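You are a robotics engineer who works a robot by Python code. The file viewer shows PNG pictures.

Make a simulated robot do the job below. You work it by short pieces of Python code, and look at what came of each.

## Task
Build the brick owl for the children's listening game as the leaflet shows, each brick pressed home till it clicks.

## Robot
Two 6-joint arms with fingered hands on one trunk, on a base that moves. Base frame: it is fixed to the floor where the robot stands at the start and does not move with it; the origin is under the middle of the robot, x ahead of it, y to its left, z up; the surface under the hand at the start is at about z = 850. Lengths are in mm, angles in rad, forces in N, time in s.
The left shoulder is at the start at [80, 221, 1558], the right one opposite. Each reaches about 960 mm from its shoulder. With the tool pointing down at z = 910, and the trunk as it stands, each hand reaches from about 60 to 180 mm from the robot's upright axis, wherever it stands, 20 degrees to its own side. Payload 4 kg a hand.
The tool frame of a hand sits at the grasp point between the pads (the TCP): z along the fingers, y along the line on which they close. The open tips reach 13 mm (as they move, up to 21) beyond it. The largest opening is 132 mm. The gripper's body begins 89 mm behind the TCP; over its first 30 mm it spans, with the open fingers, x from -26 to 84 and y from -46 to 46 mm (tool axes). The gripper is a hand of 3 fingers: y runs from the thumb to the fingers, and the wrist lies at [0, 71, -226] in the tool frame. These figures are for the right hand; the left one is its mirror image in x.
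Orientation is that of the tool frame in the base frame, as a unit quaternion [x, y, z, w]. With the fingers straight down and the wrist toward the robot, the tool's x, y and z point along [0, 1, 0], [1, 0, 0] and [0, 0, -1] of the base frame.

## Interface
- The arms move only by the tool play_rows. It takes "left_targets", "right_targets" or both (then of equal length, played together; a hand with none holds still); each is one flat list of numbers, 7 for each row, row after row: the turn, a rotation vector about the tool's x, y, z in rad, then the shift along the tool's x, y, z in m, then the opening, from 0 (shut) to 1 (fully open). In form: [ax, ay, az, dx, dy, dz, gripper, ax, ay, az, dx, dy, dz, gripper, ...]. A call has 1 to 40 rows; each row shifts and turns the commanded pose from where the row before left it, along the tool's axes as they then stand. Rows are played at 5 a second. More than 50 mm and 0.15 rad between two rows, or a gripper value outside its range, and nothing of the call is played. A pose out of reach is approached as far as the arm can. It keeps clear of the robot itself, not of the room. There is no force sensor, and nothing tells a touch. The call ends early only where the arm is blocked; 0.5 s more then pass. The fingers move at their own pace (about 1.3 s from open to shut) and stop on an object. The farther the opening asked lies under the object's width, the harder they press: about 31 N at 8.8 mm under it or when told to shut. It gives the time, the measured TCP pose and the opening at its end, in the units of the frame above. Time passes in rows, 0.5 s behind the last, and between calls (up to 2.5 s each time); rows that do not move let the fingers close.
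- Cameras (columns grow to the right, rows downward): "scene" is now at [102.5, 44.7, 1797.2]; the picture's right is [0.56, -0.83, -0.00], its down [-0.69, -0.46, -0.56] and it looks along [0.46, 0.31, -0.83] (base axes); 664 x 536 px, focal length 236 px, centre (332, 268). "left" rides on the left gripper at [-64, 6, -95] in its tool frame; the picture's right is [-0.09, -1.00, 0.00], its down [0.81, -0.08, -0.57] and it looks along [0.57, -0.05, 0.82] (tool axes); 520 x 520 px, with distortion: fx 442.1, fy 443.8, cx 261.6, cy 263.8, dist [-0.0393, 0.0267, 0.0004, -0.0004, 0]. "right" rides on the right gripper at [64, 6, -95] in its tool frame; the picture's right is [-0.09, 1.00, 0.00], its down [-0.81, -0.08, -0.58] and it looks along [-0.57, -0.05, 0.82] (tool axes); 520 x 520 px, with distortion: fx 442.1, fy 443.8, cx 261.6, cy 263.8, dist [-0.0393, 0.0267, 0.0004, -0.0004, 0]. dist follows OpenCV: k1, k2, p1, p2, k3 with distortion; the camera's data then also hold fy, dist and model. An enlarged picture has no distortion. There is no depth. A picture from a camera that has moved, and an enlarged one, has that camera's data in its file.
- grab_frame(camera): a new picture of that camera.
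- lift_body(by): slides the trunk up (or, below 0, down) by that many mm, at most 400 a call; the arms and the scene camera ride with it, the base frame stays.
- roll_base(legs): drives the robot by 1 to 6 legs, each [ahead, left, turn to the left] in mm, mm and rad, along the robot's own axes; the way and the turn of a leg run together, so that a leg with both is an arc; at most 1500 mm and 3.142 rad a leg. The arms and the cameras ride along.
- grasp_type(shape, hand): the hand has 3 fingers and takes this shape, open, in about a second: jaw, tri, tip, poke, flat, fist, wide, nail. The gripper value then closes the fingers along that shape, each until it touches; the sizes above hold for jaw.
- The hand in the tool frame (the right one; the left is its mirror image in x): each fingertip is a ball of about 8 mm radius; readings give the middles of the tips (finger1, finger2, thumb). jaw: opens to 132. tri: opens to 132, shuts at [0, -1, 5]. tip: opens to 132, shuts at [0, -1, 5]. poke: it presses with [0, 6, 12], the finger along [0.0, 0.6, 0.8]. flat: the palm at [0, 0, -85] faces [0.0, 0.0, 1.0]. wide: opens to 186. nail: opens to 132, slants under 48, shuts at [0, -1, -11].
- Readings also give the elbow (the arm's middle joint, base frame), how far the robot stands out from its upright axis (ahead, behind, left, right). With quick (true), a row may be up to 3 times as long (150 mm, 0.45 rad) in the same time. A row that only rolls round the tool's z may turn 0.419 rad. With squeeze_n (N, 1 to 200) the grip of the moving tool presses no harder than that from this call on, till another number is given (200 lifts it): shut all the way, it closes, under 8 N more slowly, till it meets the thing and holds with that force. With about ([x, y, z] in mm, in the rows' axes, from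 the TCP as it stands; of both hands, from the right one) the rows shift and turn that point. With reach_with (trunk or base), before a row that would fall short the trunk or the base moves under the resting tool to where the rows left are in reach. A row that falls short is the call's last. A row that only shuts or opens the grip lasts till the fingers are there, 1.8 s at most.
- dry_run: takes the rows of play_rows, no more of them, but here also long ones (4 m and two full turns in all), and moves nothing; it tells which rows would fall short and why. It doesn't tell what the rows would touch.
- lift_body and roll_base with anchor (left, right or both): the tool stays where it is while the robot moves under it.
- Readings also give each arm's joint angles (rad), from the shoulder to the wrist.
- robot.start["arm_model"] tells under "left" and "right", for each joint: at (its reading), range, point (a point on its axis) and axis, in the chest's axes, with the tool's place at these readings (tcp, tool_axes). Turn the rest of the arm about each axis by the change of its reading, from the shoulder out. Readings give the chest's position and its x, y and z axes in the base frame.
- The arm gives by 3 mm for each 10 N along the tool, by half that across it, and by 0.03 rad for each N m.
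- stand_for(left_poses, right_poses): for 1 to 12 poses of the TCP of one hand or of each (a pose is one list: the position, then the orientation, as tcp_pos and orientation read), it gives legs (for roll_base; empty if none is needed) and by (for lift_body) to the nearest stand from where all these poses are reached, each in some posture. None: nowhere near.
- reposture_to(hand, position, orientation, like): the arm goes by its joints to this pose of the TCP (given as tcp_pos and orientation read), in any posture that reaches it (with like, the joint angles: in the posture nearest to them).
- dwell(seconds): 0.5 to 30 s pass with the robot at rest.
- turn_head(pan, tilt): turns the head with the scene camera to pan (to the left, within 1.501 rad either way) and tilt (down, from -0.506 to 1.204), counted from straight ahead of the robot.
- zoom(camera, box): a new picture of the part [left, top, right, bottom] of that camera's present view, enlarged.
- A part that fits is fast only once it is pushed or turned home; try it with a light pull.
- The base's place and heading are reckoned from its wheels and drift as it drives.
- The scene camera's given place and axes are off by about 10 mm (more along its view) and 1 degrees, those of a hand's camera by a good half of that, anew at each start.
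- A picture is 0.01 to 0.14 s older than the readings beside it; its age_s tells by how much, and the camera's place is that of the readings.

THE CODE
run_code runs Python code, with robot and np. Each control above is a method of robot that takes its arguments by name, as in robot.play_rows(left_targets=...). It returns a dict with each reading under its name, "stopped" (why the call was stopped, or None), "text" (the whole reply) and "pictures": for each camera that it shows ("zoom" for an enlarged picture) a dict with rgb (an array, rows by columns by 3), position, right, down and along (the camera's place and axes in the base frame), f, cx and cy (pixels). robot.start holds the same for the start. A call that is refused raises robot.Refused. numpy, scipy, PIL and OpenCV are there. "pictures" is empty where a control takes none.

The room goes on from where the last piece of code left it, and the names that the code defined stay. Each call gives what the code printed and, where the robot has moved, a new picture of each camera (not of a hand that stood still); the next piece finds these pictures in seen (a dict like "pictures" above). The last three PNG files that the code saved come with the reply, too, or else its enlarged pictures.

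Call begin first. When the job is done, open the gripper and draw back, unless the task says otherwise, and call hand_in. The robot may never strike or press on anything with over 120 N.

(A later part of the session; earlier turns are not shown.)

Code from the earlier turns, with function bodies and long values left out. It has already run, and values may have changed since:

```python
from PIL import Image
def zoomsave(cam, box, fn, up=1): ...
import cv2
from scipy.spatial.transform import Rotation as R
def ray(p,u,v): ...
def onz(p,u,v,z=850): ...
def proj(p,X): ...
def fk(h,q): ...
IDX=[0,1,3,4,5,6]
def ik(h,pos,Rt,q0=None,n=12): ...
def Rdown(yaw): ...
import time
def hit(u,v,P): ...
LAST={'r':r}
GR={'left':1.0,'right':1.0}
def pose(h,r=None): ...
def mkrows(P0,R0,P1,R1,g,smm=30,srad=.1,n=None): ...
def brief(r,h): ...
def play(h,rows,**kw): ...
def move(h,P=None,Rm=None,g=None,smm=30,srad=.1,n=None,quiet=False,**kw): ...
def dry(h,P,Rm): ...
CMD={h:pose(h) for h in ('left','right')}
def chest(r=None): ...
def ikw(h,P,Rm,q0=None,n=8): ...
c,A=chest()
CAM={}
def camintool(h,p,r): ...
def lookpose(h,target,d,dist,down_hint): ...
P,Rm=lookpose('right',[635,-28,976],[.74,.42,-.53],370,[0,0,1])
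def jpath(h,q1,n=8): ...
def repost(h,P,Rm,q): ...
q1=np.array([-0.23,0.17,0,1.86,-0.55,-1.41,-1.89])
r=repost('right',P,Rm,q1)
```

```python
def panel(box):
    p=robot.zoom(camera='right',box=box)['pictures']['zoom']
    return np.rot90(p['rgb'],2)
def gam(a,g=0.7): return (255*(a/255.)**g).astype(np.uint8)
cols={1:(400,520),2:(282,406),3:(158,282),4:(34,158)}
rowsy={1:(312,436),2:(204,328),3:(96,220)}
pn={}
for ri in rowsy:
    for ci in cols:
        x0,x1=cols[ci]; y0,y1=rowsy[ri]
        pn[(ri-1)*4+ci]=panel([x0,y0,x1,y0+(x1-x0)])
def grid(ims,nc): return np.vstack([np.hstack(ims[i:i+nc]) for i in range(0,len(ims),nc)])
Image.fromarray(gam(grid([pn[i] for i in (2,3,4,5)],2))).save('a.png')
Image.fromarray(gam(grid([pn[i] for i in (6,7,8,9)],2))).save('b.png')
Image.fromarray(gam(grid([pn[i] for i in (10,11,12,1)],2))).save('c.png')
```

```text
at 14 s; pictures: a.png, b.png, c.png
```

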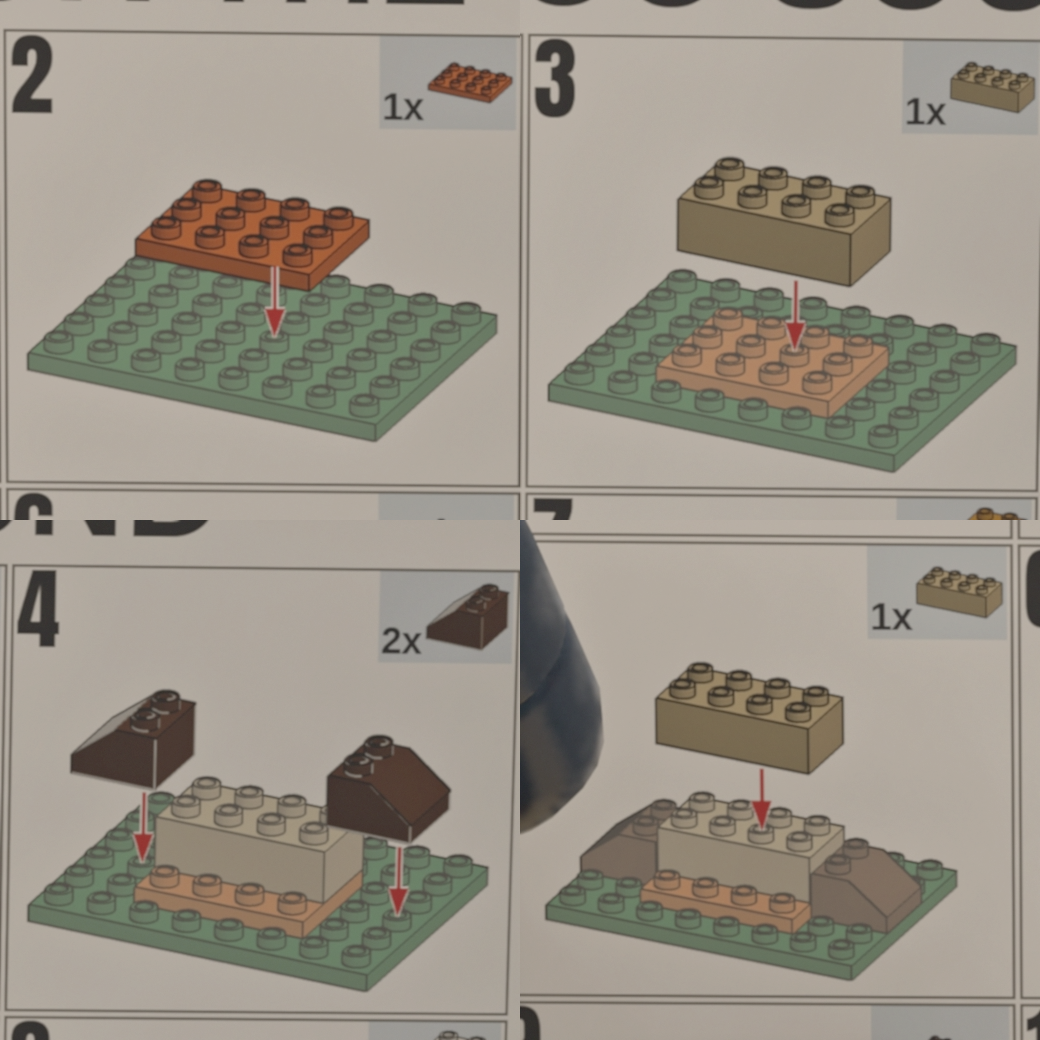

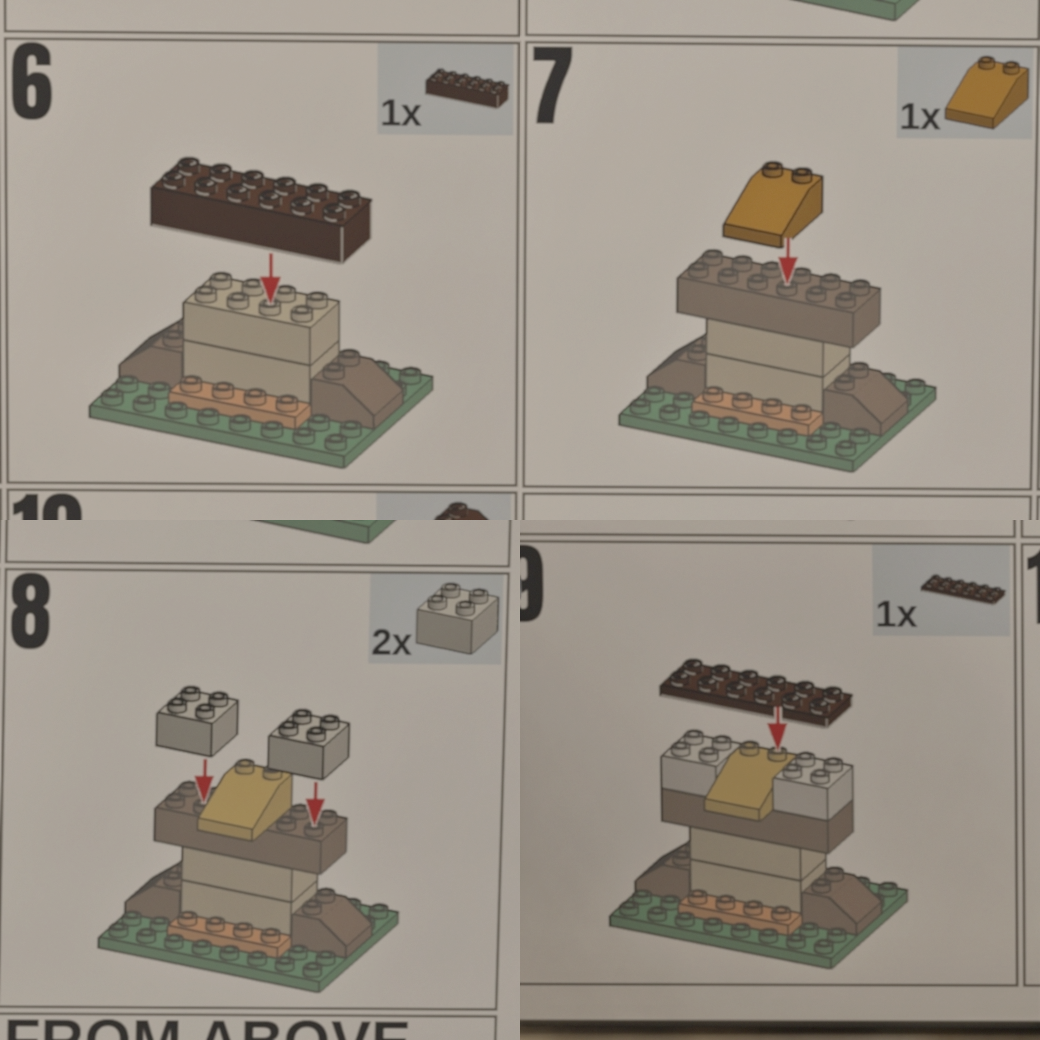

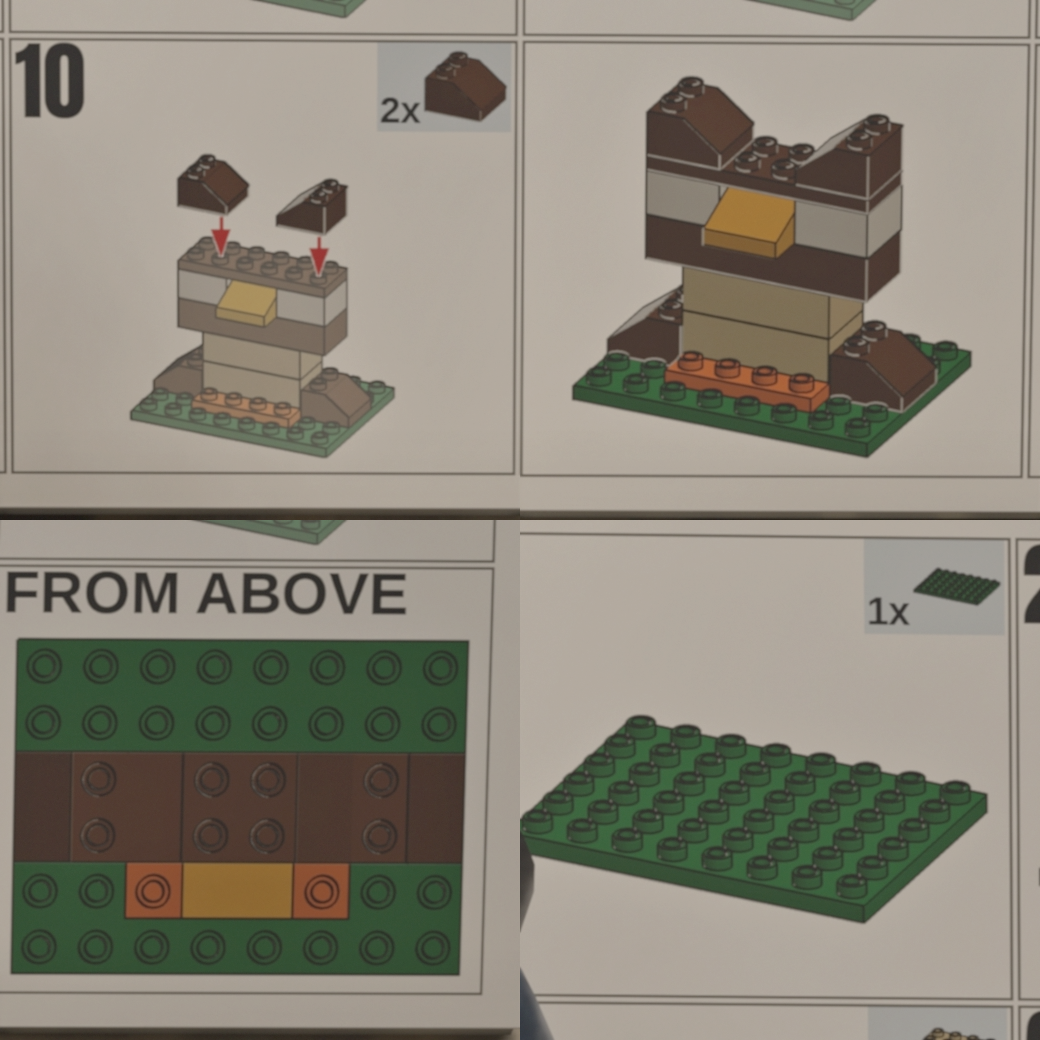

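```python
r=robot.turn_head(pan=-1.45,tilt=1.0); Image.fromarray(r['pictures']['scene']['rgb']).save('a.png')
r=robot.turn_head(pan=1.45,tilt=0.9); Image.fromarray(r['pictures']['scene']['rgb']).save('b.png')
r=robot.turn_head(pan=0.6,tilt=0.9); LAST['r']=r
```

```text
Traceback (most recent call last):
  File "code11", line 2, in <module>
    r=robot.turn_head(pan=-1.45,tilt=1.0); Image.fromarray(r['pictures']['scene']['rgb']).save('a.png')
                                                           ~~~~~~~~~~~~~^^^^^^^^^
KeyError: 'scene'
at 16 s; pictures: scene
```

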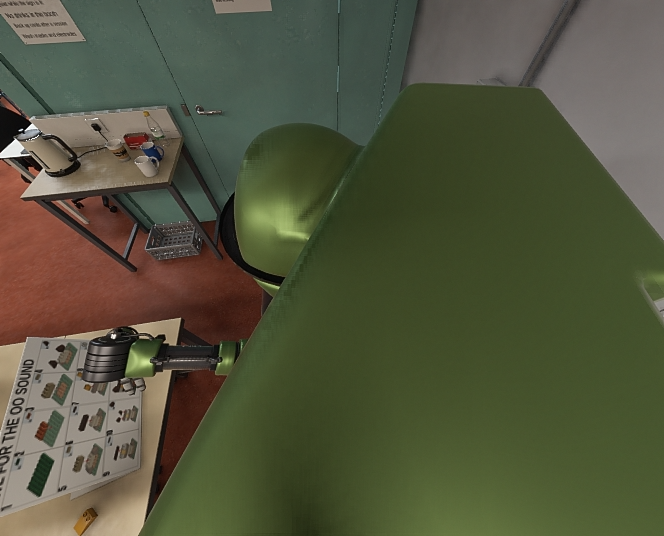

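```python
def grab(cam): return robot.grab_frame(camera=cam)['pictures'][cam]
r=robot.turn_head(pan=1.45,tilt=0.6); Image.fromarray(grab('scene')['rgb']).save('b.png')
r=robot.turn_head(pan=0.6,tilt=0.8); LAST['r']=r
```

```text
at 20 s; pictures: scene, b.png
```

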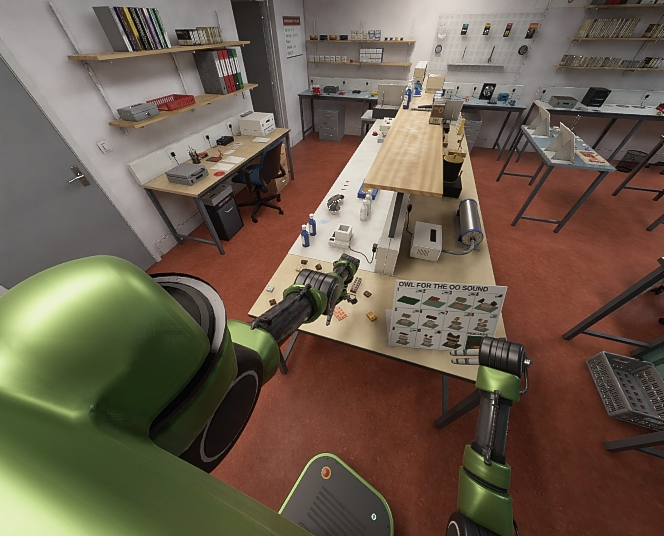

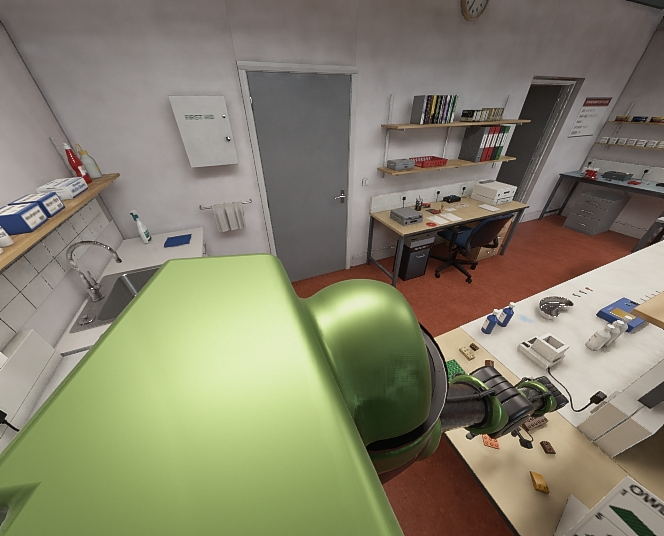

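```python
r=robot.turn_head(pan=0.3,tilt=1.1); LAST['r']=r
p=grab('scene'); scn=p
Image.fromarray(p['rgb']).resize((1328,1072),Image.LANCZOS).save('a.png')
def seeds(h):
    s=1 if h=='left' else -1
    return [np.array([-.3,.2,0,1.3,a*s*s,-1.3,b]) for a,b in ((-.6,-1.8),(.6,1.8),(-.2,-2.7),(.2,2.7),(0,0))]
def ikA(h,pos,Rm):
    out=[]
    for s in seeds(h):
        for q,mg in ik(h,pos,Rm,s):
            if q[5]<0 and not any(np.abs(q-o).max()<.05 for o,_ in out): out.append((q,mg))
    return out
for x in (450,520,600):
  for z in (-690,-580):
    for y in (-50,0,60):
        print(x,y,z,[(q[IDX].round(2).tolist(),round(mg,2)) for q,mg in ikA('left',np.array([x,y,z]),Rdown(np.pi))])
```

```text
450 -50 -690 [([-0.73, 0.1, 1.29, -0.56, -0.92, -2.18], np.float64(0.83))]
450 0 -690 [([-0.63, 0.01, 1.4, -0.51, -0.89, -2.29], np.float64(0.71))]
450 60 -690 [([-0.49, -0.07, 1.49, -0.42, -0.83, -2.46], np.float64(0.54))]
450 -50 -580 [([-0.73, 0.07, 1.66, -0.47, -1.21, -2.36], np.float64(0.64))]
450 0 -580 [([-0.63, -0.02, 1.75, -0.42, -1.18, -2.46], np.float64(0.54))]
450 60 -580 [([-0.49, -0.1, 1.84, -0.34, -1.13, -2.61], np.float64(0.4))]
520 -50 -690 [([-0.63, 0.27, 1.07, -0.54, -0.82, -2.25], np.float64(0.75))]
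520 0 -690 [([-0.53, 0.18, 1.19, -0.47, -0.81, -2.38], np.float64(0.62))]
520 60 -690 [([-0.41, 0.1, 1.29, -0.37, -0.78, -2.55], np.float64(0.45))]
520 -50 -580 [([-0.63, 0.22, 1.47, -0.43, -1.13, -2.44], np.float64(0.56))]
520 0 -580 [([-0.53, 0.14, 1.57, -0.37, -1.12, -2.55], np.float64(0.46))]
520 60 -580 [([-0.41, 0.07, 1.66, -0.29, -1.09, -2.69], np.float64(0.32))]
600 -50 -690 [([-0.54, 0.54, 0.64, -0.58, -0.64, -2.23], np.float64(0.61))]
600 0 -690 [([-0.45, 0.43, 0.83, -0.47, -0.67, -2.41], np.float64(0.6))]
600 60 -690 [([-0.34, 0.34, 0.97, -0.35, -0.67, -2.6], np.float64(0.4))]
600 -50 -580 [([-0.54, 0.41, 1.19, -0.4, -1.02, -2.49], np.float64(0.51))]
600 0 -580 [([-0.45, 0.34, 1.3, -0.34, -1.02, -2.6], np.float64(0.4))]
600 60 -580 [([-0.34, 0.27, 1.39, -0.25, -1.01, -2.74], np.float64(0.26))]
at 21 s; pictures: scene, a.png
```

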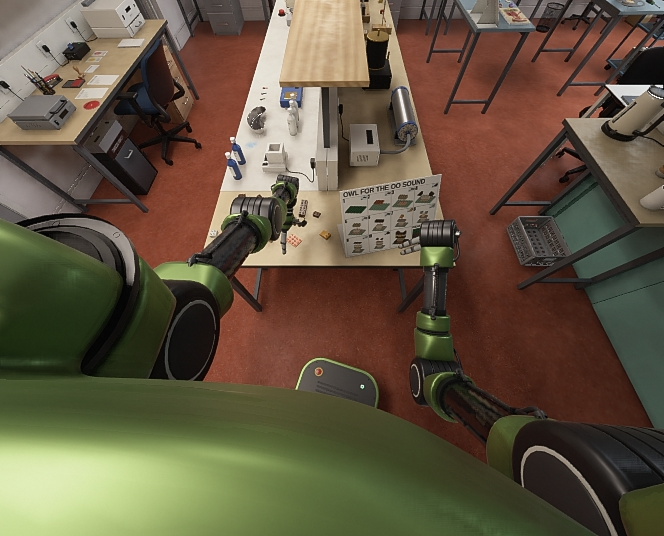

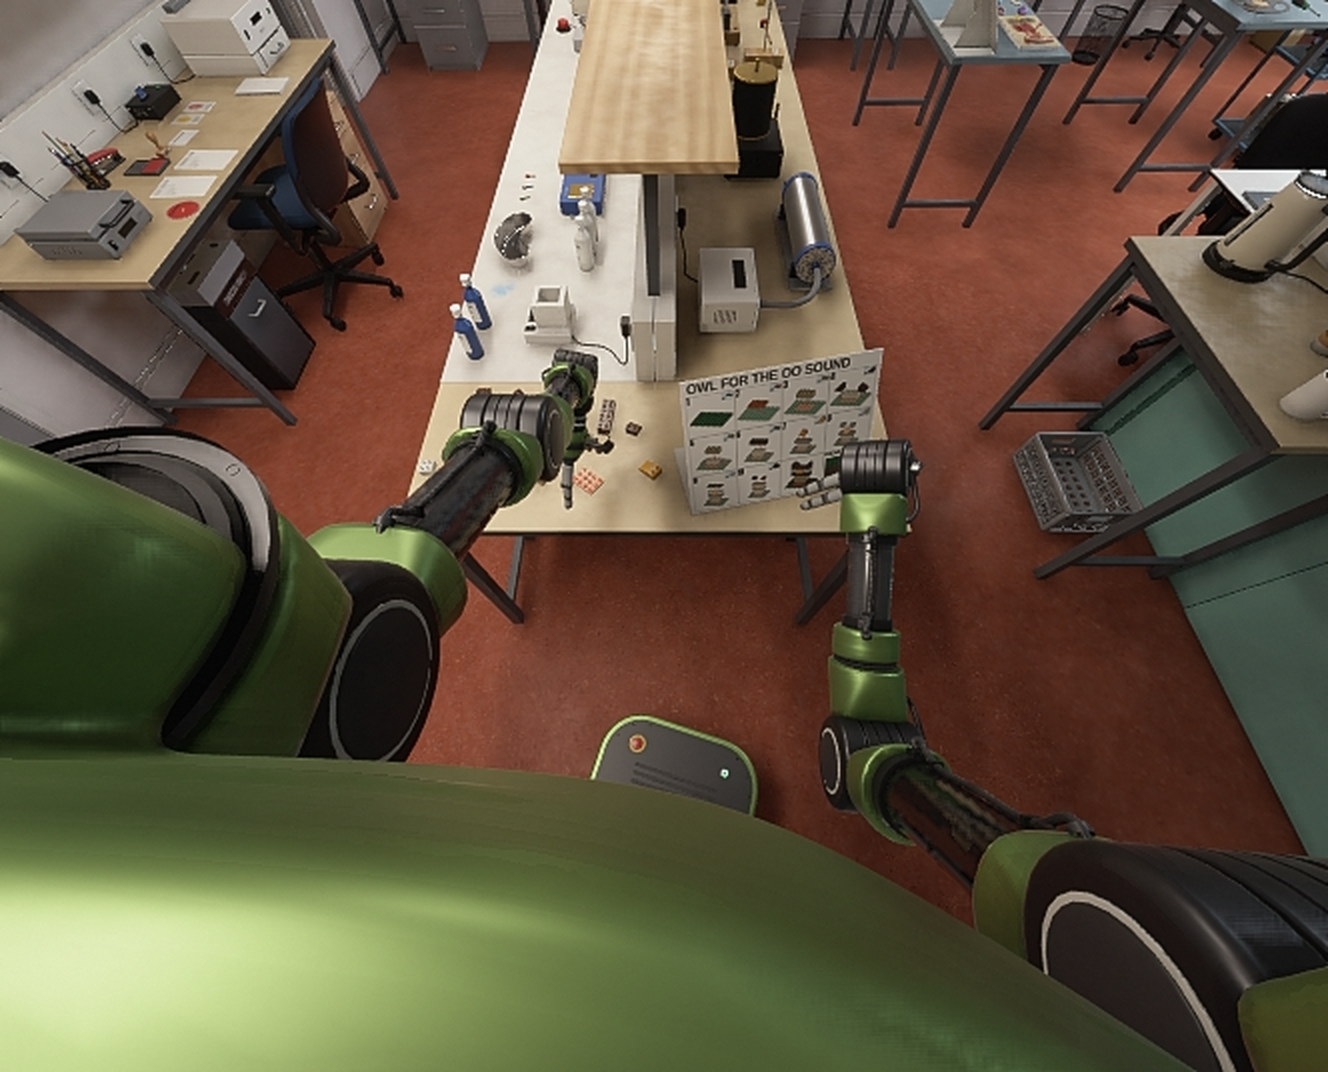

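```python
p=scn
print('leg',onz(p,260,310,0).round(),'rleg',onz(p,399,311,0).round())
for z in (150,250,330): print('base',z,[onz(p,u,v,z).round() for u,v in ((316,358),(370,374),(298,385),(378,400))])
print('edge',onz(p,240,266).round(),onz(p,415,266).round(),'left edge',onz(p,204,245).round(),onz(p,221,191).round())
c,A=chest()
for h,s in (('left',1),('right',-1)):
    Pw=c+A@np.array([430,s*200,-520]); Rw=Rdown(s*np.radians(225))
    sol=ikA(h,A.T@(Pw-c),A.T@Rw); print(h,Pw,sol)
    jpath(h,sol[0][0])
```

```text
leg [283. 717.   0.] rleg [ 596. -317.    0.]
base 150 [array([ 68., 173., 150.]), array([  80., -185.,  150.]), array([-114.,  228.,  150.]), array([ -46., -264.,  150.])]
base 250 [array([ 60., 164., 250.]), array([  71., -172.,  250.]), array([-111.,  216.,  250.]), array([ -47., -246.,  250.])]
base 330 [array([ 54., 156., 330.]), array([  64., -162.,  330.]), array([-108.,  206.,  330.]), array([ -48., -232.,  330.])]
edge [277. 558. 850.] [ 508. -188.  850.] left edge [326. 770. 850.] [652. 863. 850.]
left [ 267.288  201.211 1036.527] [(array([-0.2291858 , -0.1613479 ,  0.        ,  2.07787752, -0.57819853,
       -1.51022986, -2.21614161]), np.float64(0.48775248128587867))]
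0.0 [432. 372. 944.] z [ 0.01 -0.   -1.  ] wrist [ 501.  373. 1170.]
0.12 [452. 334. 928.] z [ 0.1  -0.09 -0.99] wrist [ 496.  335. 1160.]
0.25 [456. 295. 921.] z [ 0.15 -0.18 -0.97] wrist [ 481.  297. 1156.]
0.38 [445. 258. 922.] z [ 0.14 -0.25 -0.96] wrist [ 456.  261. 1158.]
0.5 [422. 228. 930.] z [ 0.11 -0.28 -0.95] wrist [ 421.  228. 1167.]
0.62 [390. 206. 945.] z [ 0.06 -0.27 -0.96] wrist [ 379.  199. 1181.]
0.75 [351. 194. 967.] z [ 0.02 -0.22 -0.98] wrist [ 330.  177. 1202.]
0.88 [309. 193. 997.] z [-0.01 -0.13 -0.99] wrist [ 276.  160. 1229.]
1.0 [ 267.  201. 1037.] z [-0.  0. -1.] wrist [ 217.  151. 1262.]
right [ 268.288 -198.789 1036.807] [(array([-0.22879335, -0.16071108,  0.        ,  2.0772883 , -0.57867126,
       -1.51253199, -2.21182148]), np.float64(0.48834170287937795))]
0.0 [ 442. -138. 1112.] z [ 0.34  0.19 -0.92] wrist [ 324. -122. 1316.]
0.12 [ 421. -145. 1099.] z [ 0.3   0.17 -0.94] wrist [ 312. -126. 1308.]
0.25 [ 400. -153. 1087.] z [ 0.26  0.14 -0.96] wrist [ 299. -129. 1299.]
0.38 [ 378. -160. 1076.] z [ 0.22  0.12 -0.97] wrist [ 286. -132. 1292.]
0.5 [ 357. -168. 1066.] z [ 0.17  0.1  -0.98] wrist [ 272. -135. 1285.]
0.62 [ 335. -175. 1057.] z [ 0.13  0.07 -0.99] wrist [ 259. -139. 1278.]
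0.75 [ 313. -183. 1049.] z [ 0.09  0.05 -1.  ] wrist [ 246. -142. 1272.]
0.88 [ 291. -191. 1043.] z [ 0.04  0.02 -1.  ] wrist [ 232. -145. 1267.]
1.0 [ 268. -199. 1037.] z [-0.  0. -1.] wrist [ 218. -149. 1262.]
at 21 s; pictures: none, as the robot has not moved
```

```python
def poserows(h,poses,g=None):
    if g is not None: GR[h]=g
    rows=[]; P0,R0=CMD[h]
    for P,Rm in poses:
        rows+=mkrows(P0,R0,P,Rm,GR[h],40,.14); P0,R0=P,Rm
    return rows
def follow(h,poses,g=None,check=True,**kw):
    rows=poserows(h,poses,g)
    if check:
        t=robot.dry_run(**{h+'_targets':[float(x) for row in rows[:40] for x in row]})['text']
        if 'every row is in reach' not in t: print(t); raise RuntimeError('reach')
    r=play(h,rows,**kw); CMD[h]=(np.array(poses[-1][0],float),poses[-1][1].copy()); brief(r,h)
    if r['stopped']: CMD[h]=pose(h); raise RuntimeError('stopped')
    return r
def jposes(h,P,Rm,q1,bump=0,n=16):
    q0=np.array(LAST['r'][h+'_joint angles']); c,A=chest(); out=[]
    p0,R0,_=fk(h,q0); p1,R1,_=fk(h,q1)
    e0=CMD[h][0]-(A@p0+c); e1=np.array(P)-(A@p1+c)
    for s in np.linspace(0,1,n+1)[1:]:
        p,Rq,_=fk(h,q0+(q1-q0)*s)
        out.append((A@p+c+e0*(1-s)+e1*s+np.array([0,0,bump*np.sin(np.pi*s)]),A@Rq))
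    out[-1]=(np.array(P,float),Rm)
    return out
for h,s in (('left',1),('right',-1)):
    Pw=c+A@np.array([430,s*200,-520]); Rw=Rdown(s*np.radians(225))
    q1=ikA(h,A.T@(Pw-c),A.T@Rw)[0][0]
    follow(h,jposes(h,Pw,Rw,q1,bump=50 if h=='left' else 0,n=20),g=0.6)
```

```text
left t 26.6 pos [ 263.4  199.4 1041.1] dpos [-3.9 -1.8  4.6] drot [0.004 0.    0.004] w 80.5 q [-0.243, -0.175, 0.0, 2.103, -0.59, -1.527, -2.208] 
right t 31.5 pos [ 268.8 -201.5 1037.6] dpos [ 0.5 -2.7  0.8] drot [-0.001 -0.003 -0.006] w 78.8 q [-0.23, -0.168, 0.0, 2.087, -0.585, -1.515, -2.206]
at 32 s; pictures: scene, right, left
```

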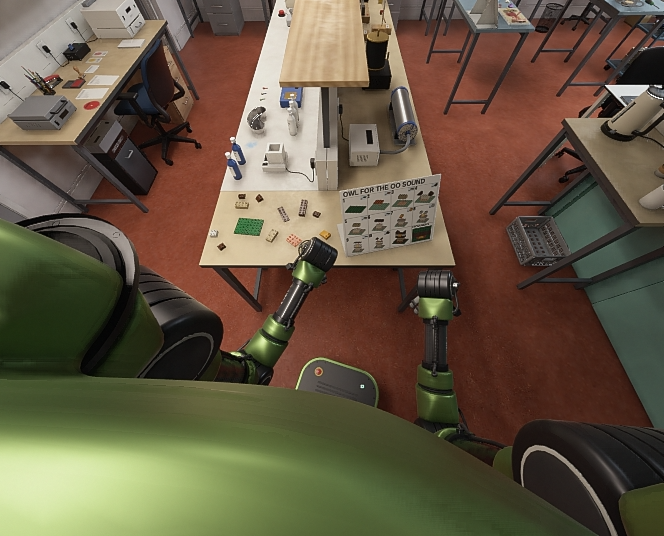

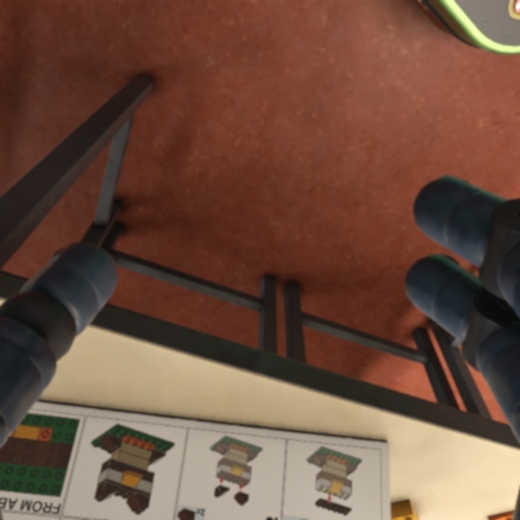

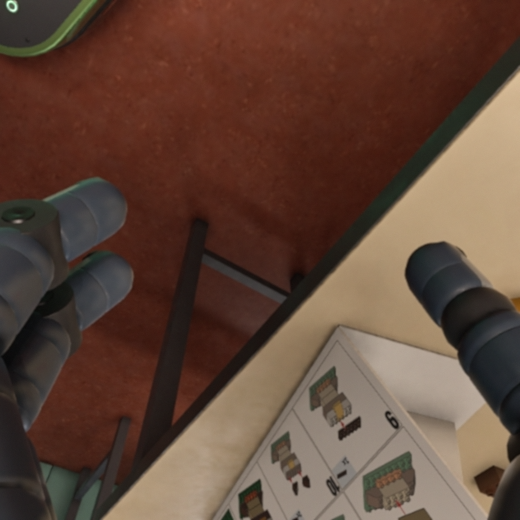

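```python
def base(): return np.array(LAST['r']['robot x, y, heading'])
def legto(x,y,th):
    b=base(); d=np.array([x,y])-b[:2]; dth=th-b[2]
    hm=b[2]+dth/2; k=(dth/2)/np.sin(dth/2) if abs(dth)>1e-4 else 1
    return [float(k*(d@[np.cos(hm),np.sin(hm)])),float(k*(d@[-np.sin(hm),np.cos(hm)])),float(dth)]
def drive(x,y,th):
    r=robot.roll_base(legs=[legto(x,y,th)]); LAST['r']=r
    for h in ('left','right'): CMD[h]=pose(h)
    print(r['robot x, y, heading'],r['stopped'],r['left_tcp_pos'],r['right_tcp_pos'],r['chest position']); return r
drive(-110,150,0.1)
drive(-15,492,0.2)
r=robot.turn_head(pan=0.0,tilt=1.1); LAST['r']=r
```

```text
[-108.1, 150.7, 0.1] None [296.9, 390.4, 1041.0] [340.7, -6.0, 1037.7] [-108.9, 150.6, 1557.9]
[-13.1, 495.8, 0.209] None [364.6, 779.4, 1040.9] [452.3, 388.4, 1035.3] [-12.6, 496.2, 1558.4]
at 38 s; pictures: scene, right, left
```

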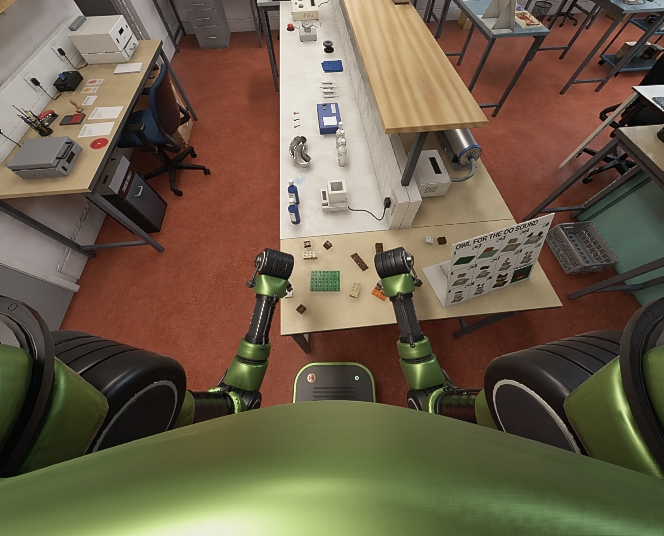

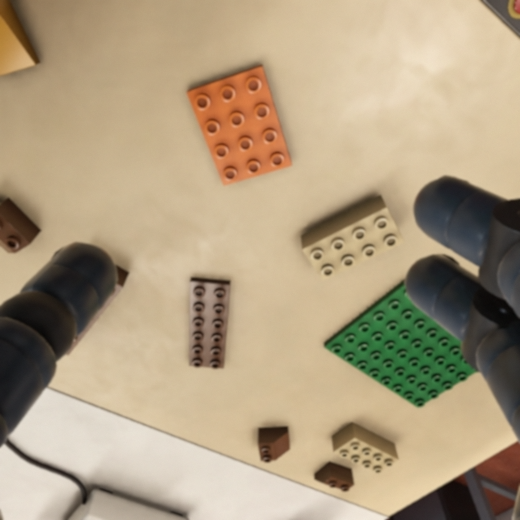

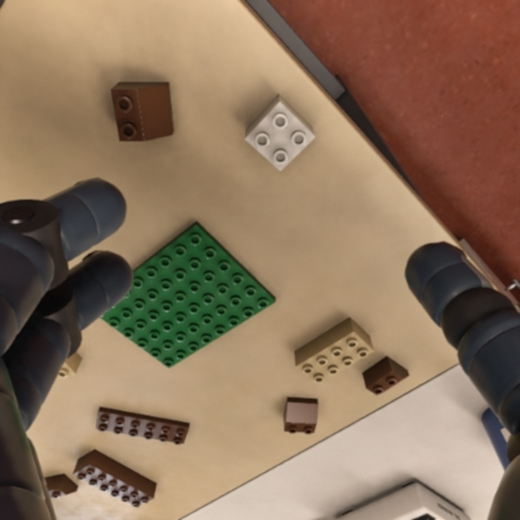

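```python
pa=zoomsave('scene',[275,230,395,327],'a.png',1.6)
pb=zoomsave('scene',[370,222,470,303],'b.png',1.6)
```

```text
at 38 s; pictures: a.png, b.png
```

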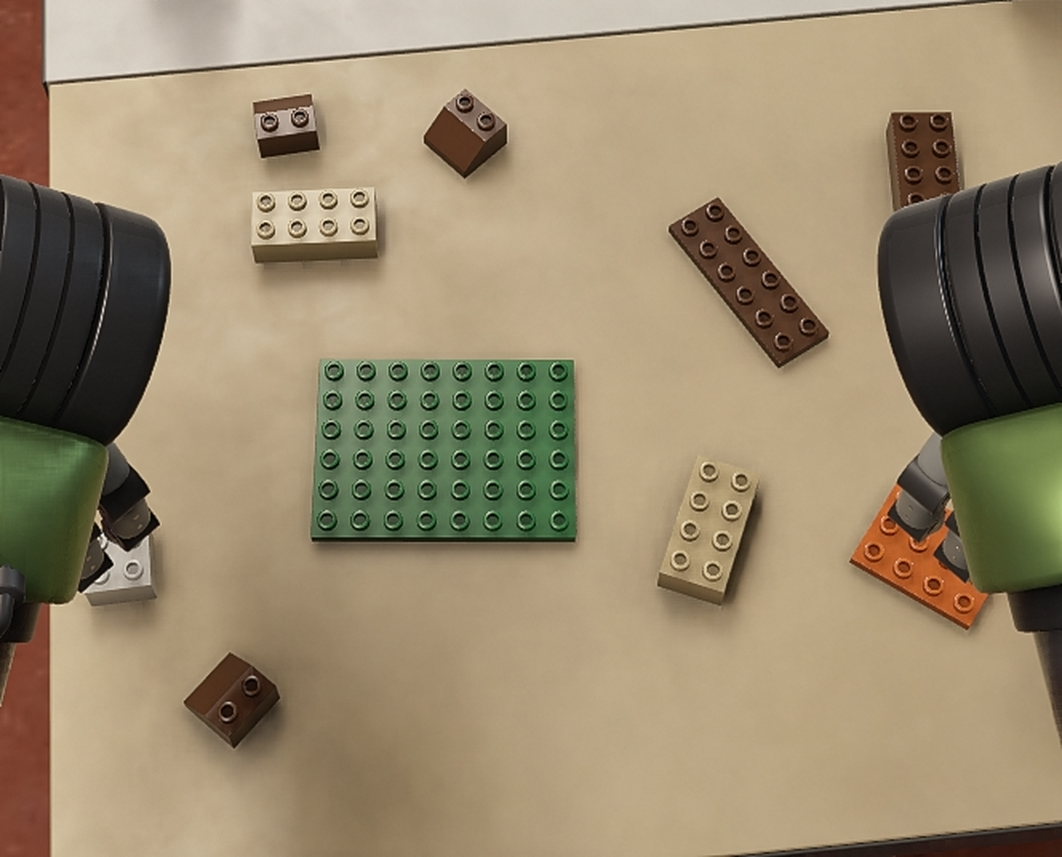

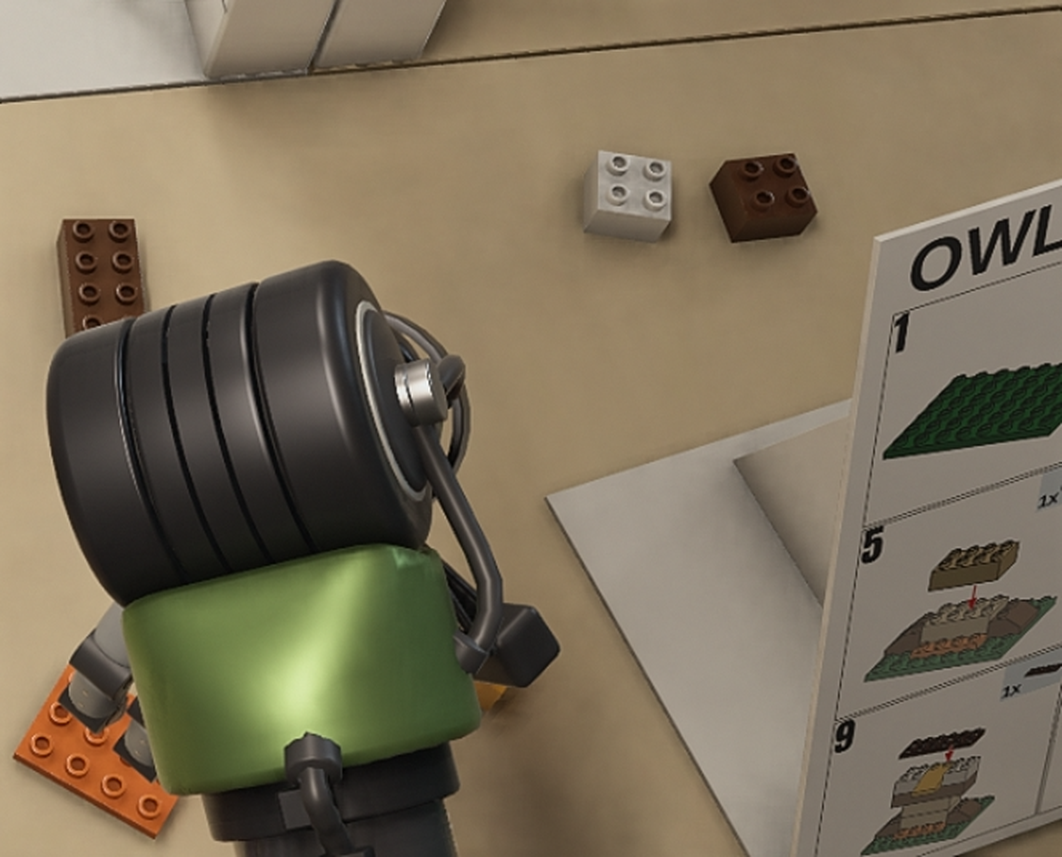

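```python
def zp(p,u,v,z,s=1.6): return onz(p,u/s,v/s,z)
cs=[zp(pa,u,v,856) for u,v in ((320,360),(574,360),(576,537),(312,537))]
print(np.round(cs)); BC=np.mean(cs,0); ex=(cs[1]+cs[2]-cs[0]-cs[3]); print(BC,np.linalg.norm(ex)/2,np.arctan2(ex[1],ex[0])+np.pi/2)
TH=np.arctan2(ex[1],ex[0])+np.pi/2
for n,(u,v) in dict(s1=(286,120),s2=(466,130),tan1=(313,215),pl=(748,280),tan2=(710,520),orange=(925,555),s3=(232,695),w1=(120,560),b26=(925,170)).items(): print(n,zp(pa,u,v,865).round())
for n,(u,v) in dict(w2=(636,185),spare=(774,185),panel=(312,72)).items(): print(n,zp(pb,u,v,865).round())
EX=np.array([np.sin(TH),-np.cos(TH),0]); EY=np.array([np.cos(TH),np.sin(TH),0])
P=BC-50*EX; P[2]=940
follow('left',[(P+[0,0,60],Rdown(TH+np.pi)),(P,Rdown(TH+np.pi))],g=1.0)
t0=time.time(); p=zoomsave('left',[130,130,390,390],'a.png',2); print(time.time()-t0,{k:v for k,v in p.items() if k!='rgb'})
```

```text
[[516. 699. 856.]
 [542. 575. 856.]
 [450. 556. 856.]
 [424. 680. 856.]]
[482.70040367 627.61227156 856.        ] 126.0778238925379 0.20718205580452764
s1 [644. 749. 865.]
s2 [657. 655. 865.]
tan1 [591. 721. 865.]
pl [599. 498. 865.]
tan2 [468. 496. 865.]
orange [471. 394. 865.]
s3 [338. 695. 865.]
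w1 [391. 763. 865.]
b26 [682. 418. 865.]
w2 [783. 195. 865.]
spare [796. 135. 865.]
panel [815. 339. 865.]
left t 40.7 pos [473.  674.4 938.8] dpos [ 0.6 -2.1 -1.2] drot [ 0.002 -0.004 -0.002] w 130.5 q [-0.38, 0.019, 0.0, 1.607, -0.291, -0.979, -2.683] 
2.024848461151123 {'position': array([ 453.5,  734.5, 1034. ]), 'right': array([0.9561, 0.2929, 0.0034]), 'down': array([ 0.238 , -0.7834,  0.5741]), 'along': array([ 0.1709, -0.5481, -0.8187]), 'f': 878.5, 'cx': 263.0, 'cy': 267.6, 'age_s': 0.109}
at 41 s; pictures: scene, left, a.png
```

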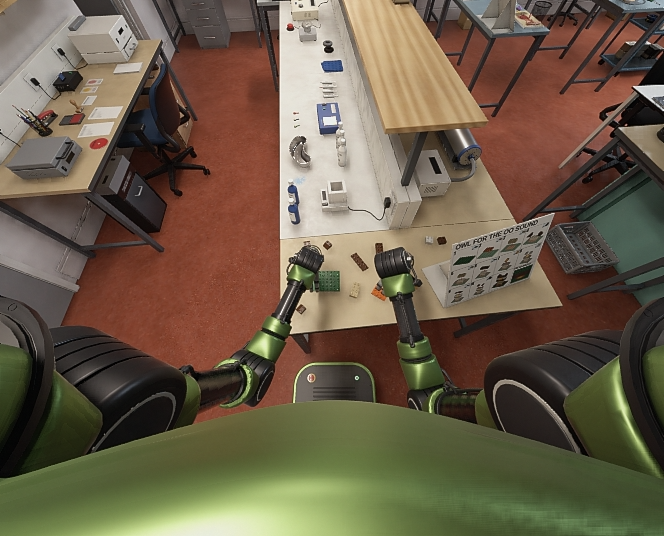

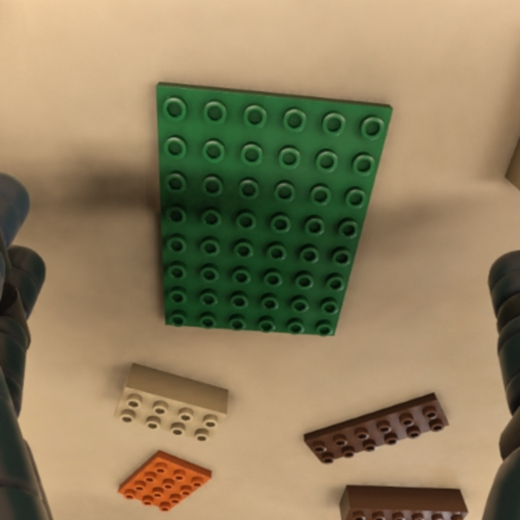

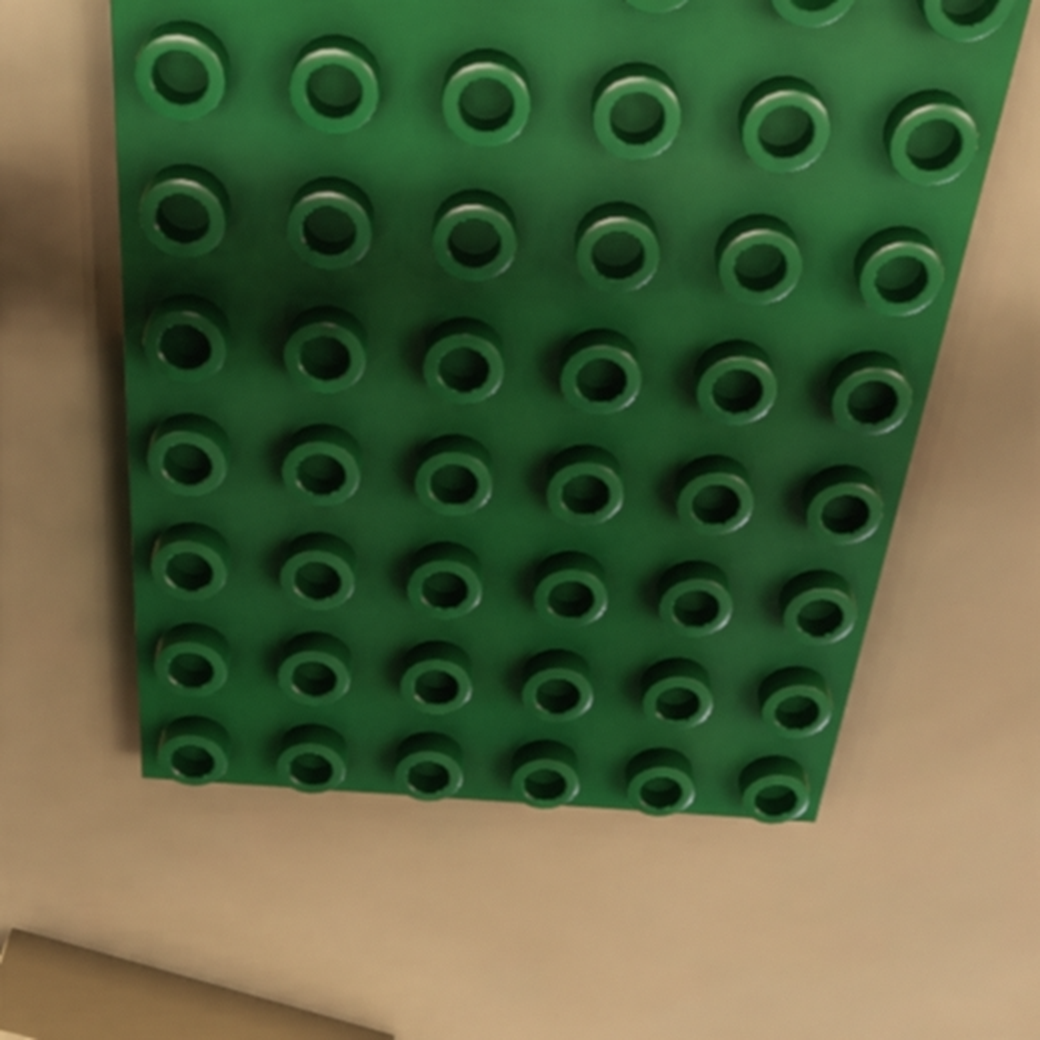

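```python
from scipy.ndimage import map_coordinates, gaussian_filter
SH=dict(p=16.0,gap=0.1,ro=4.75,ri=3.1,hs=4.0,Hb=19.2,Hp=6.4,lip=4.0)
KINDS=dict(base=(8,6,'Hp',0),orange=(4,3,'Hp',0),tan=(4,2,'Hb',0),b26=(6,2,'Hb',0),p26=(6,2,'Hp',0),white=(2,2,'Hb',0),slope=(2,2,'Hb',1),beak=(3,2,'Hb',1))
def T4(Rm=np.eye(3),t=(0,0,0)):
    T=np.eye(4); T[:3,:3]=Rm; T[:3,3]=t; return T
def Tz(x,y,z,a=0): return T4(R.from_rotvec([0,0,a]).as_matrix(),(x,y,z))
def ap(T,X): return X@T[:3,:3].T+T[:3,3]
inv=np.linalg.inv
def geom(kind,sh=None):
    sh=sh or SH; nx,ny,Hk,sl=KINDS[kind]; p=sh['p']; H=sh[Hk]; a=nx*p/2-sh['gap']; b=ny*p/2-sh['gap']
    prof=[(-a,0),(a,0),(a,sh['lip']),(-nx*p/2+p,H),(-a,H)] if sl else [(-a,0),(a,0),(a,H),(-a,H)]
    studs=[((i-(nx-1)/2)*p,(j-(ny-1)/2)*p) for i in range(1 if sl else nx) for j in range(ny)]
    return np.array(prof,float),b,np.array(studs),H
def samples(kind,sh=None,nc=20,ds=1.5):
    sh=sh or SH; prof,b,studs,H=geom(kind,sh); prof0,b0,_,_=geom(kind,SH0)
    X=[];Tn=[];L=[]
    def seg(A,B,l,lab):
        n=max(2,int(l/ds)); s=(np.arange(n)+.5)/n; A=np.array(A);B=np.array(B)
        X.append(A+(B-A)*s[:,None]); Tn.append(np.tile((B-A)/np.linalg.norm(B-A),(n,1))); L.extend([lab]*n)
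    m=len(prof)
    for i in range(m):
        (x0,z0),(x1,z1)=prof[i],prof[(i+1)%m]; l=np.linalg.norm(prof0[i]-prof0[(i+1)%m])
        for y in (-b,b): seg((x0,y,z0),(x1,y,z1),l,1 if z0==0 and z1==0 else 0)
        seg((x0,-b,z0),(x0,b,z0),2*b0,1 if z0==0 else 0)
    an=(np.arange(nc)+.5)/nc*2*np.pi; c=np.stack([np.cos(an),np.sin(an),0*an],1); t=np.stack([-np.sin(an),np.cos(an),0*an],1)
    for sx,sy in studs:
        for rr,zz,lab in ((sh['ri'],H+sh['hs'],2),(sh['ro'],H+sh['hs'],3),(sh['ro'],H,4)):
            X.append(c*rr+[sx,sy,zz]); Tn.append(t); L.extend([lab]*nc)
    return np.vstack(X),np.vstack(Tn),np.array(L)
SH0=dict(SH)
def hidden(kind,T,Xc,eps=0.15):
    # T: object in camera frame; Xc: points in camera frame
    prof,b,studs,H=geom(kind); Ti=inv(T); o=Ti[:3,3]; X=ap(Ti,Xc); D=X-o
    N=[];C=[]
    for i in range(len(prof)):
        e=prof[(i+1)%len(prof)]-prof[i]; n=np.array([e[1],-e[0]])/np.linalg.norm(e); N.append([n[0],0,n[1]]); C.append(n@prof[i])
    N+= [[0,1,0],[0,-1,0]]; C+=[b,b]; N=np.array(N); C=np.array(C)-eps
    den=D@N.T; num=C-o@N.T
    with np.errstate(all='ignore'):
        tt=num/den
        t0=np.where(den<0,tt,-np.inf).max(1); t1=np.where(den>0,tt,np.inf).min(1)
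        hid=(t0<t1)&(t0<1)&(t1>0)
        za=(H-o[2])/D[:,2]; zb=(H+SH['hs']-eps-o[2])/D[:,2]; zl=np.minimum(za,zb); zh=np.maximum(za,zb)
        A=(D[:,:2]**2).sum(1)
        for s in studs:
            oo=o[:2]-s; B=D[:,:2]@oo; disc=B*B-A*(oo@oo-(SH['ro']-eps)**2)
            sq=np.sqrt(np.maximum(disc,0)); u0=np.maximum((-B-sq)/A,zl); u1=np.minimum((-B+sq)/A,zh)
            hid|=(disc>0)&(u0<u1)&(u0<1)
    return hid
def camT(p):
    C=np.stack([p['right'],p['down'],p['along']],1); U,_,Vt=np.linalg.svd(C); return T4(U@Vt,p['position'])
def pj(p,Xc): return np.stack([p['cx']-.5+p['f']*Xc[:,0]/Xc[:,2],p['cy']-.5+p['f']*Xc[:,1]/Xc[:,2]],1)
def prep(p,sig):
    key='_g%.1f'%sig
    if key not in p:
        a=np.log(p['rgb'].astype(float)+20)
        p[key]=(np.stack([gaussian_filter(a[...,c],sig,order=(0,1)) for c in range(3)]),np.stack([gaussian_filter(a[...,c],sig,order=(1,0)) for c in range(3)]))
    return p[key]
def gresp(p,uv,n,sig):
    gx,gy=prep(p,sig); co=[uv[...,1],uv[...,0]]; s=0
    for c in range(3):
        s=s+(map_coordinates(gx[c],co,order=1)*n[...,0]+map_coordinates(gy[c],co,order=1)*n[...,1])**2
    return np.sqrt(s)
def normals(p,Xc,Tc):
    uv=pj(p,Xc); d=pj(p,Xc+Tc*.1)-uv; d/=np.linalg.norm(d,axis=1)[:,None]+1e-12
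    return uv,np.stack([-d[:,1],d[:,0]],1)
def search(p,Xc,Tc,wmm,sig=1.2,thr=0.012):
    uv,n=normals(p,Xc,Tc); w=np.maximum(wmm*p['f']/Xc[:,2],2.5); Hh,Ww=p['rgb'].shape[:2]
    ok=(uv[:,0]>w+2)&(uv[:,1]>w+2)&(uv[:,0]<Ww-3-w)&(uv[:,1]<Hh-3-w)
    s=np.linspace(-1,1,33); off=w[:,None]*s
    g=gresp(p,uv[:,None]+off[...,None]*n[:,None],n[:,None],sig)
    pk=np.zeros_like(g,bool); pk[:,1:-1]=(g[:,1:-1]>=g[:,:-2])&(g[:,1:-1]>g[:,2:])
    sc=np.where(pk,np.sqrt(g)*np.exp(-s**2*1.0),0); k=sc.argmax(1).clip(1,31); i=np.arange(len(k))
    a,b,c=g[i,k-1],g[i,k],g[i,k+1]; dk=np.clip(.5*(a-c)/(a-2*b+c-1e-12),-.5,.5)
    o=(s[k]+dk/16)*w; ok&=(sc.max(1)>0)&(b>thr)
    return uv+o[:,None]*n,n,ok,np.minimum(b/0.05,1)
def delta(x): return T4(R.from_rotvec(x[3:6]).as_matrix(),x[:3])
def visible(objs,occ,T,mask=None):
    # objs: [(kind,Trel)], occ: [(kind,Tcam)]
    out=[]
    for k,Tr in objs:
        X,Tn,L=samples(k); Xc=ap(T@Tr,X); v=np.ones(len(X),bool)
        for k2,T2 in [(a,T@b) for a,b in objs]+list(occ):
            ii=np.where(v)[0]
            if len(ii): v[ii]&=~hidden(k2,T2,Xc[ii])
        if mask is not None: v&=~mask(Xc)
        out.append(v)
    return out
LW={0:1,1:.5,2:1,3:.7,4:.4}
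def fit(pics,objs,T,occ=(),ws=(1.5,1.0,.6,.4,.3),dof=(0,1,2,3,4,5),free=(),mask=None,verbose=True,prior=None):
    if isinstance(objs,str): objs=[(objs,np.eye(4))]
    sh=dict(SH); dof=list(dof)
    for it,w in enumerate(ws):
        if it in (0,2): vis=visible(objs,occ,T,mask)
        def pts(sh):
            S=[samples(k,sh) for k,_ in objs]
            return np.vstack([ap(Tr,s[0][v]) for s,v,(k,Tr) in zip(S,vis,objs)]),np.vstack([s[1][v]@Tr[:3,:3].T for s,v,(k,Tr) in zip(S,vis,objs)]),np.concatenate([s[2][v] for s,v in zip(S,vis)])
        X,Tn,L=pts(sh); Xc=ap(T,X); Tc=Tn@T[:3,:3].T; lw=np.array([LW[l] for l in L])
        obs=[search(p,Xc,Tc,w) for p in pics]
        def res(x):
            d=np.zeros(6); d[dof]=x[:len(dof)]; d[3:]/=30
            Xx=X
            if free:
                s2=dict(sh)
                for j,k in enumerate(free): s2[k]+=x[len(dof)+j]
                Xx=pts(s2)[0]
            Xc2=ap(T@delta(d),Xx)
            return np.concatenate([(((pj(p,Xc2[ok])-uv[ok])*n[ok]).sum(1))*Xc[ok,2]/p['f'] for p,(uv,n,ok,wt) in zip(pics,obs)])
        W0=np.concatenate([(wt*lw)[ok] for uv,n,ok,wt in obs]); x=np.zeros(len(dof)+len(free)); r0=res(x)
        J=np.stack([(res(x+1e-3*e)-r0)/1e-3 for e in np.eye(len(x))],1)
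        for _ in range(12):
            rr=r0+J@x; W=W0/(1+(rr/(w*.25))**2)**2 if _>0 else W0/(1+(rr/w)**2)
            Hm=J.T@(J*W[:,None])+1e-2*np.eye(len(x)); x=-np.linalg.solve(Hm,J.T@(W*r0))
        d=np.zeros(6); d[dof]=x[:len(dof)]; d[3:]/=30; T=T@delta(d)
        for j,k in enumerate(free): sh[k]+=x[len(dof)+j]
    rr=r0+J@x
    if verbose: print('  fit',objs[0][0],'n',len(rr),'of',len(X),'inl %.2f'%np.mean(np.abs(rr)<.12),'med %.3f'%np.median(np.abs(rr)),{k:round(sh[k],2) for k in free})
    return T
def draw(p,items,up=2,g=0.75,mask=None):
    im=cv2.resize(gam(p['rgb'],g),None,fx=up,fy=up,interpolation=cv2.INTER_CUBIC)
    flat=[]
    for objs,T in items:
        if isinstance(objs,str): objs=[(objs,np.eye(4))]
        flat+=[(k,T@Tr) for k,Tr in objs]
    for (k,T),v in zip(flat,visible(flat,[],np.eye(4),mask)):
        X=samples(k)[0][v]
        if len(X):
            for u in (pj(p,ap(T,X))+.5)*up-.5:
                if np.abs(u).max()<5000: cv2.circle(im,tuple(np.round(u*16).astype(int).tolist()),14,(255,0,255),-1,cv2.LINE_AA,4)
    return im
def zoomp(cam,box): return robot.zoom(camera=cam,box=[float(x) for x in box])['pictures']['zoom']
p1=zoomp('left',[140,75,410,345]); full=seen['left']
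print(np.abs(camT(p1)-camT(full)).max())
obj=np.array([[-64,-48,6.4],[-64,48,6.4],[64,48,6.4],[64,-48,6.4]],float)
K=np.array([[full['f'],0,full['cx']],[0,full['fy'],full['cy']],[0,0,1]])
ok,rv,tv=cv2.solvePnP(obj,np.array([[156,88],[393,109],[335,336],[165,324]],float),K,np.array(full['dist']),flags=cv2.SOLVEPNP_IPPE)
T=T4(cv2.Rodrigues(rv)[0],tv.ravel()); print((camT(p1)@T).round(3))
T=fit([p1],'base',T,ws=(1.5,1.5,1,1,.6,.6,.4),free=('gap','ro','ri','hs','Hp')); print((camT(p1)@T).round(3))
Image.fromarray(draw(p1,[('base',T)])).save('a.png')
```

```text
0.0
[[ 8.38000e-01  3.09000e-01 -4.50000e-01  4.86466e+02]
 [ 2.45000e-01 -9.50000e-01 -1.95000e-01  6.28795e+02]
 [-4.88000e-01  5.30000e-02 -8.71000e-01  8.57915e+02]
 [ 0.00000e+00  0.00000e+00  0.00000e+00  1.00000e+00]]
  fit base n 160 of 456 inl 0.28 med 0.231 {'gap': np.float64(-1.53), 'ro': np.float64(4.75), 'ri': np.float64(3.1), 'hs': np.float64(4.0), 'Hp': np.float64(6.57)}
[[ 8.35000e-01  2.83000e-01 -4.72000e-01  4.84978e+02]
 [ 2.36000e-01 -9.59000e-01 -1.57000e-01  6.27547e+02]
 [-4.97000e-01  2.00000e-02 -8.68000e-01  8.58671e+02]
 [ 0.00000e+00  0.00000e+00  0.00000e+00  1.00000e+00]]
at 41 s; pictures: a.png
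```

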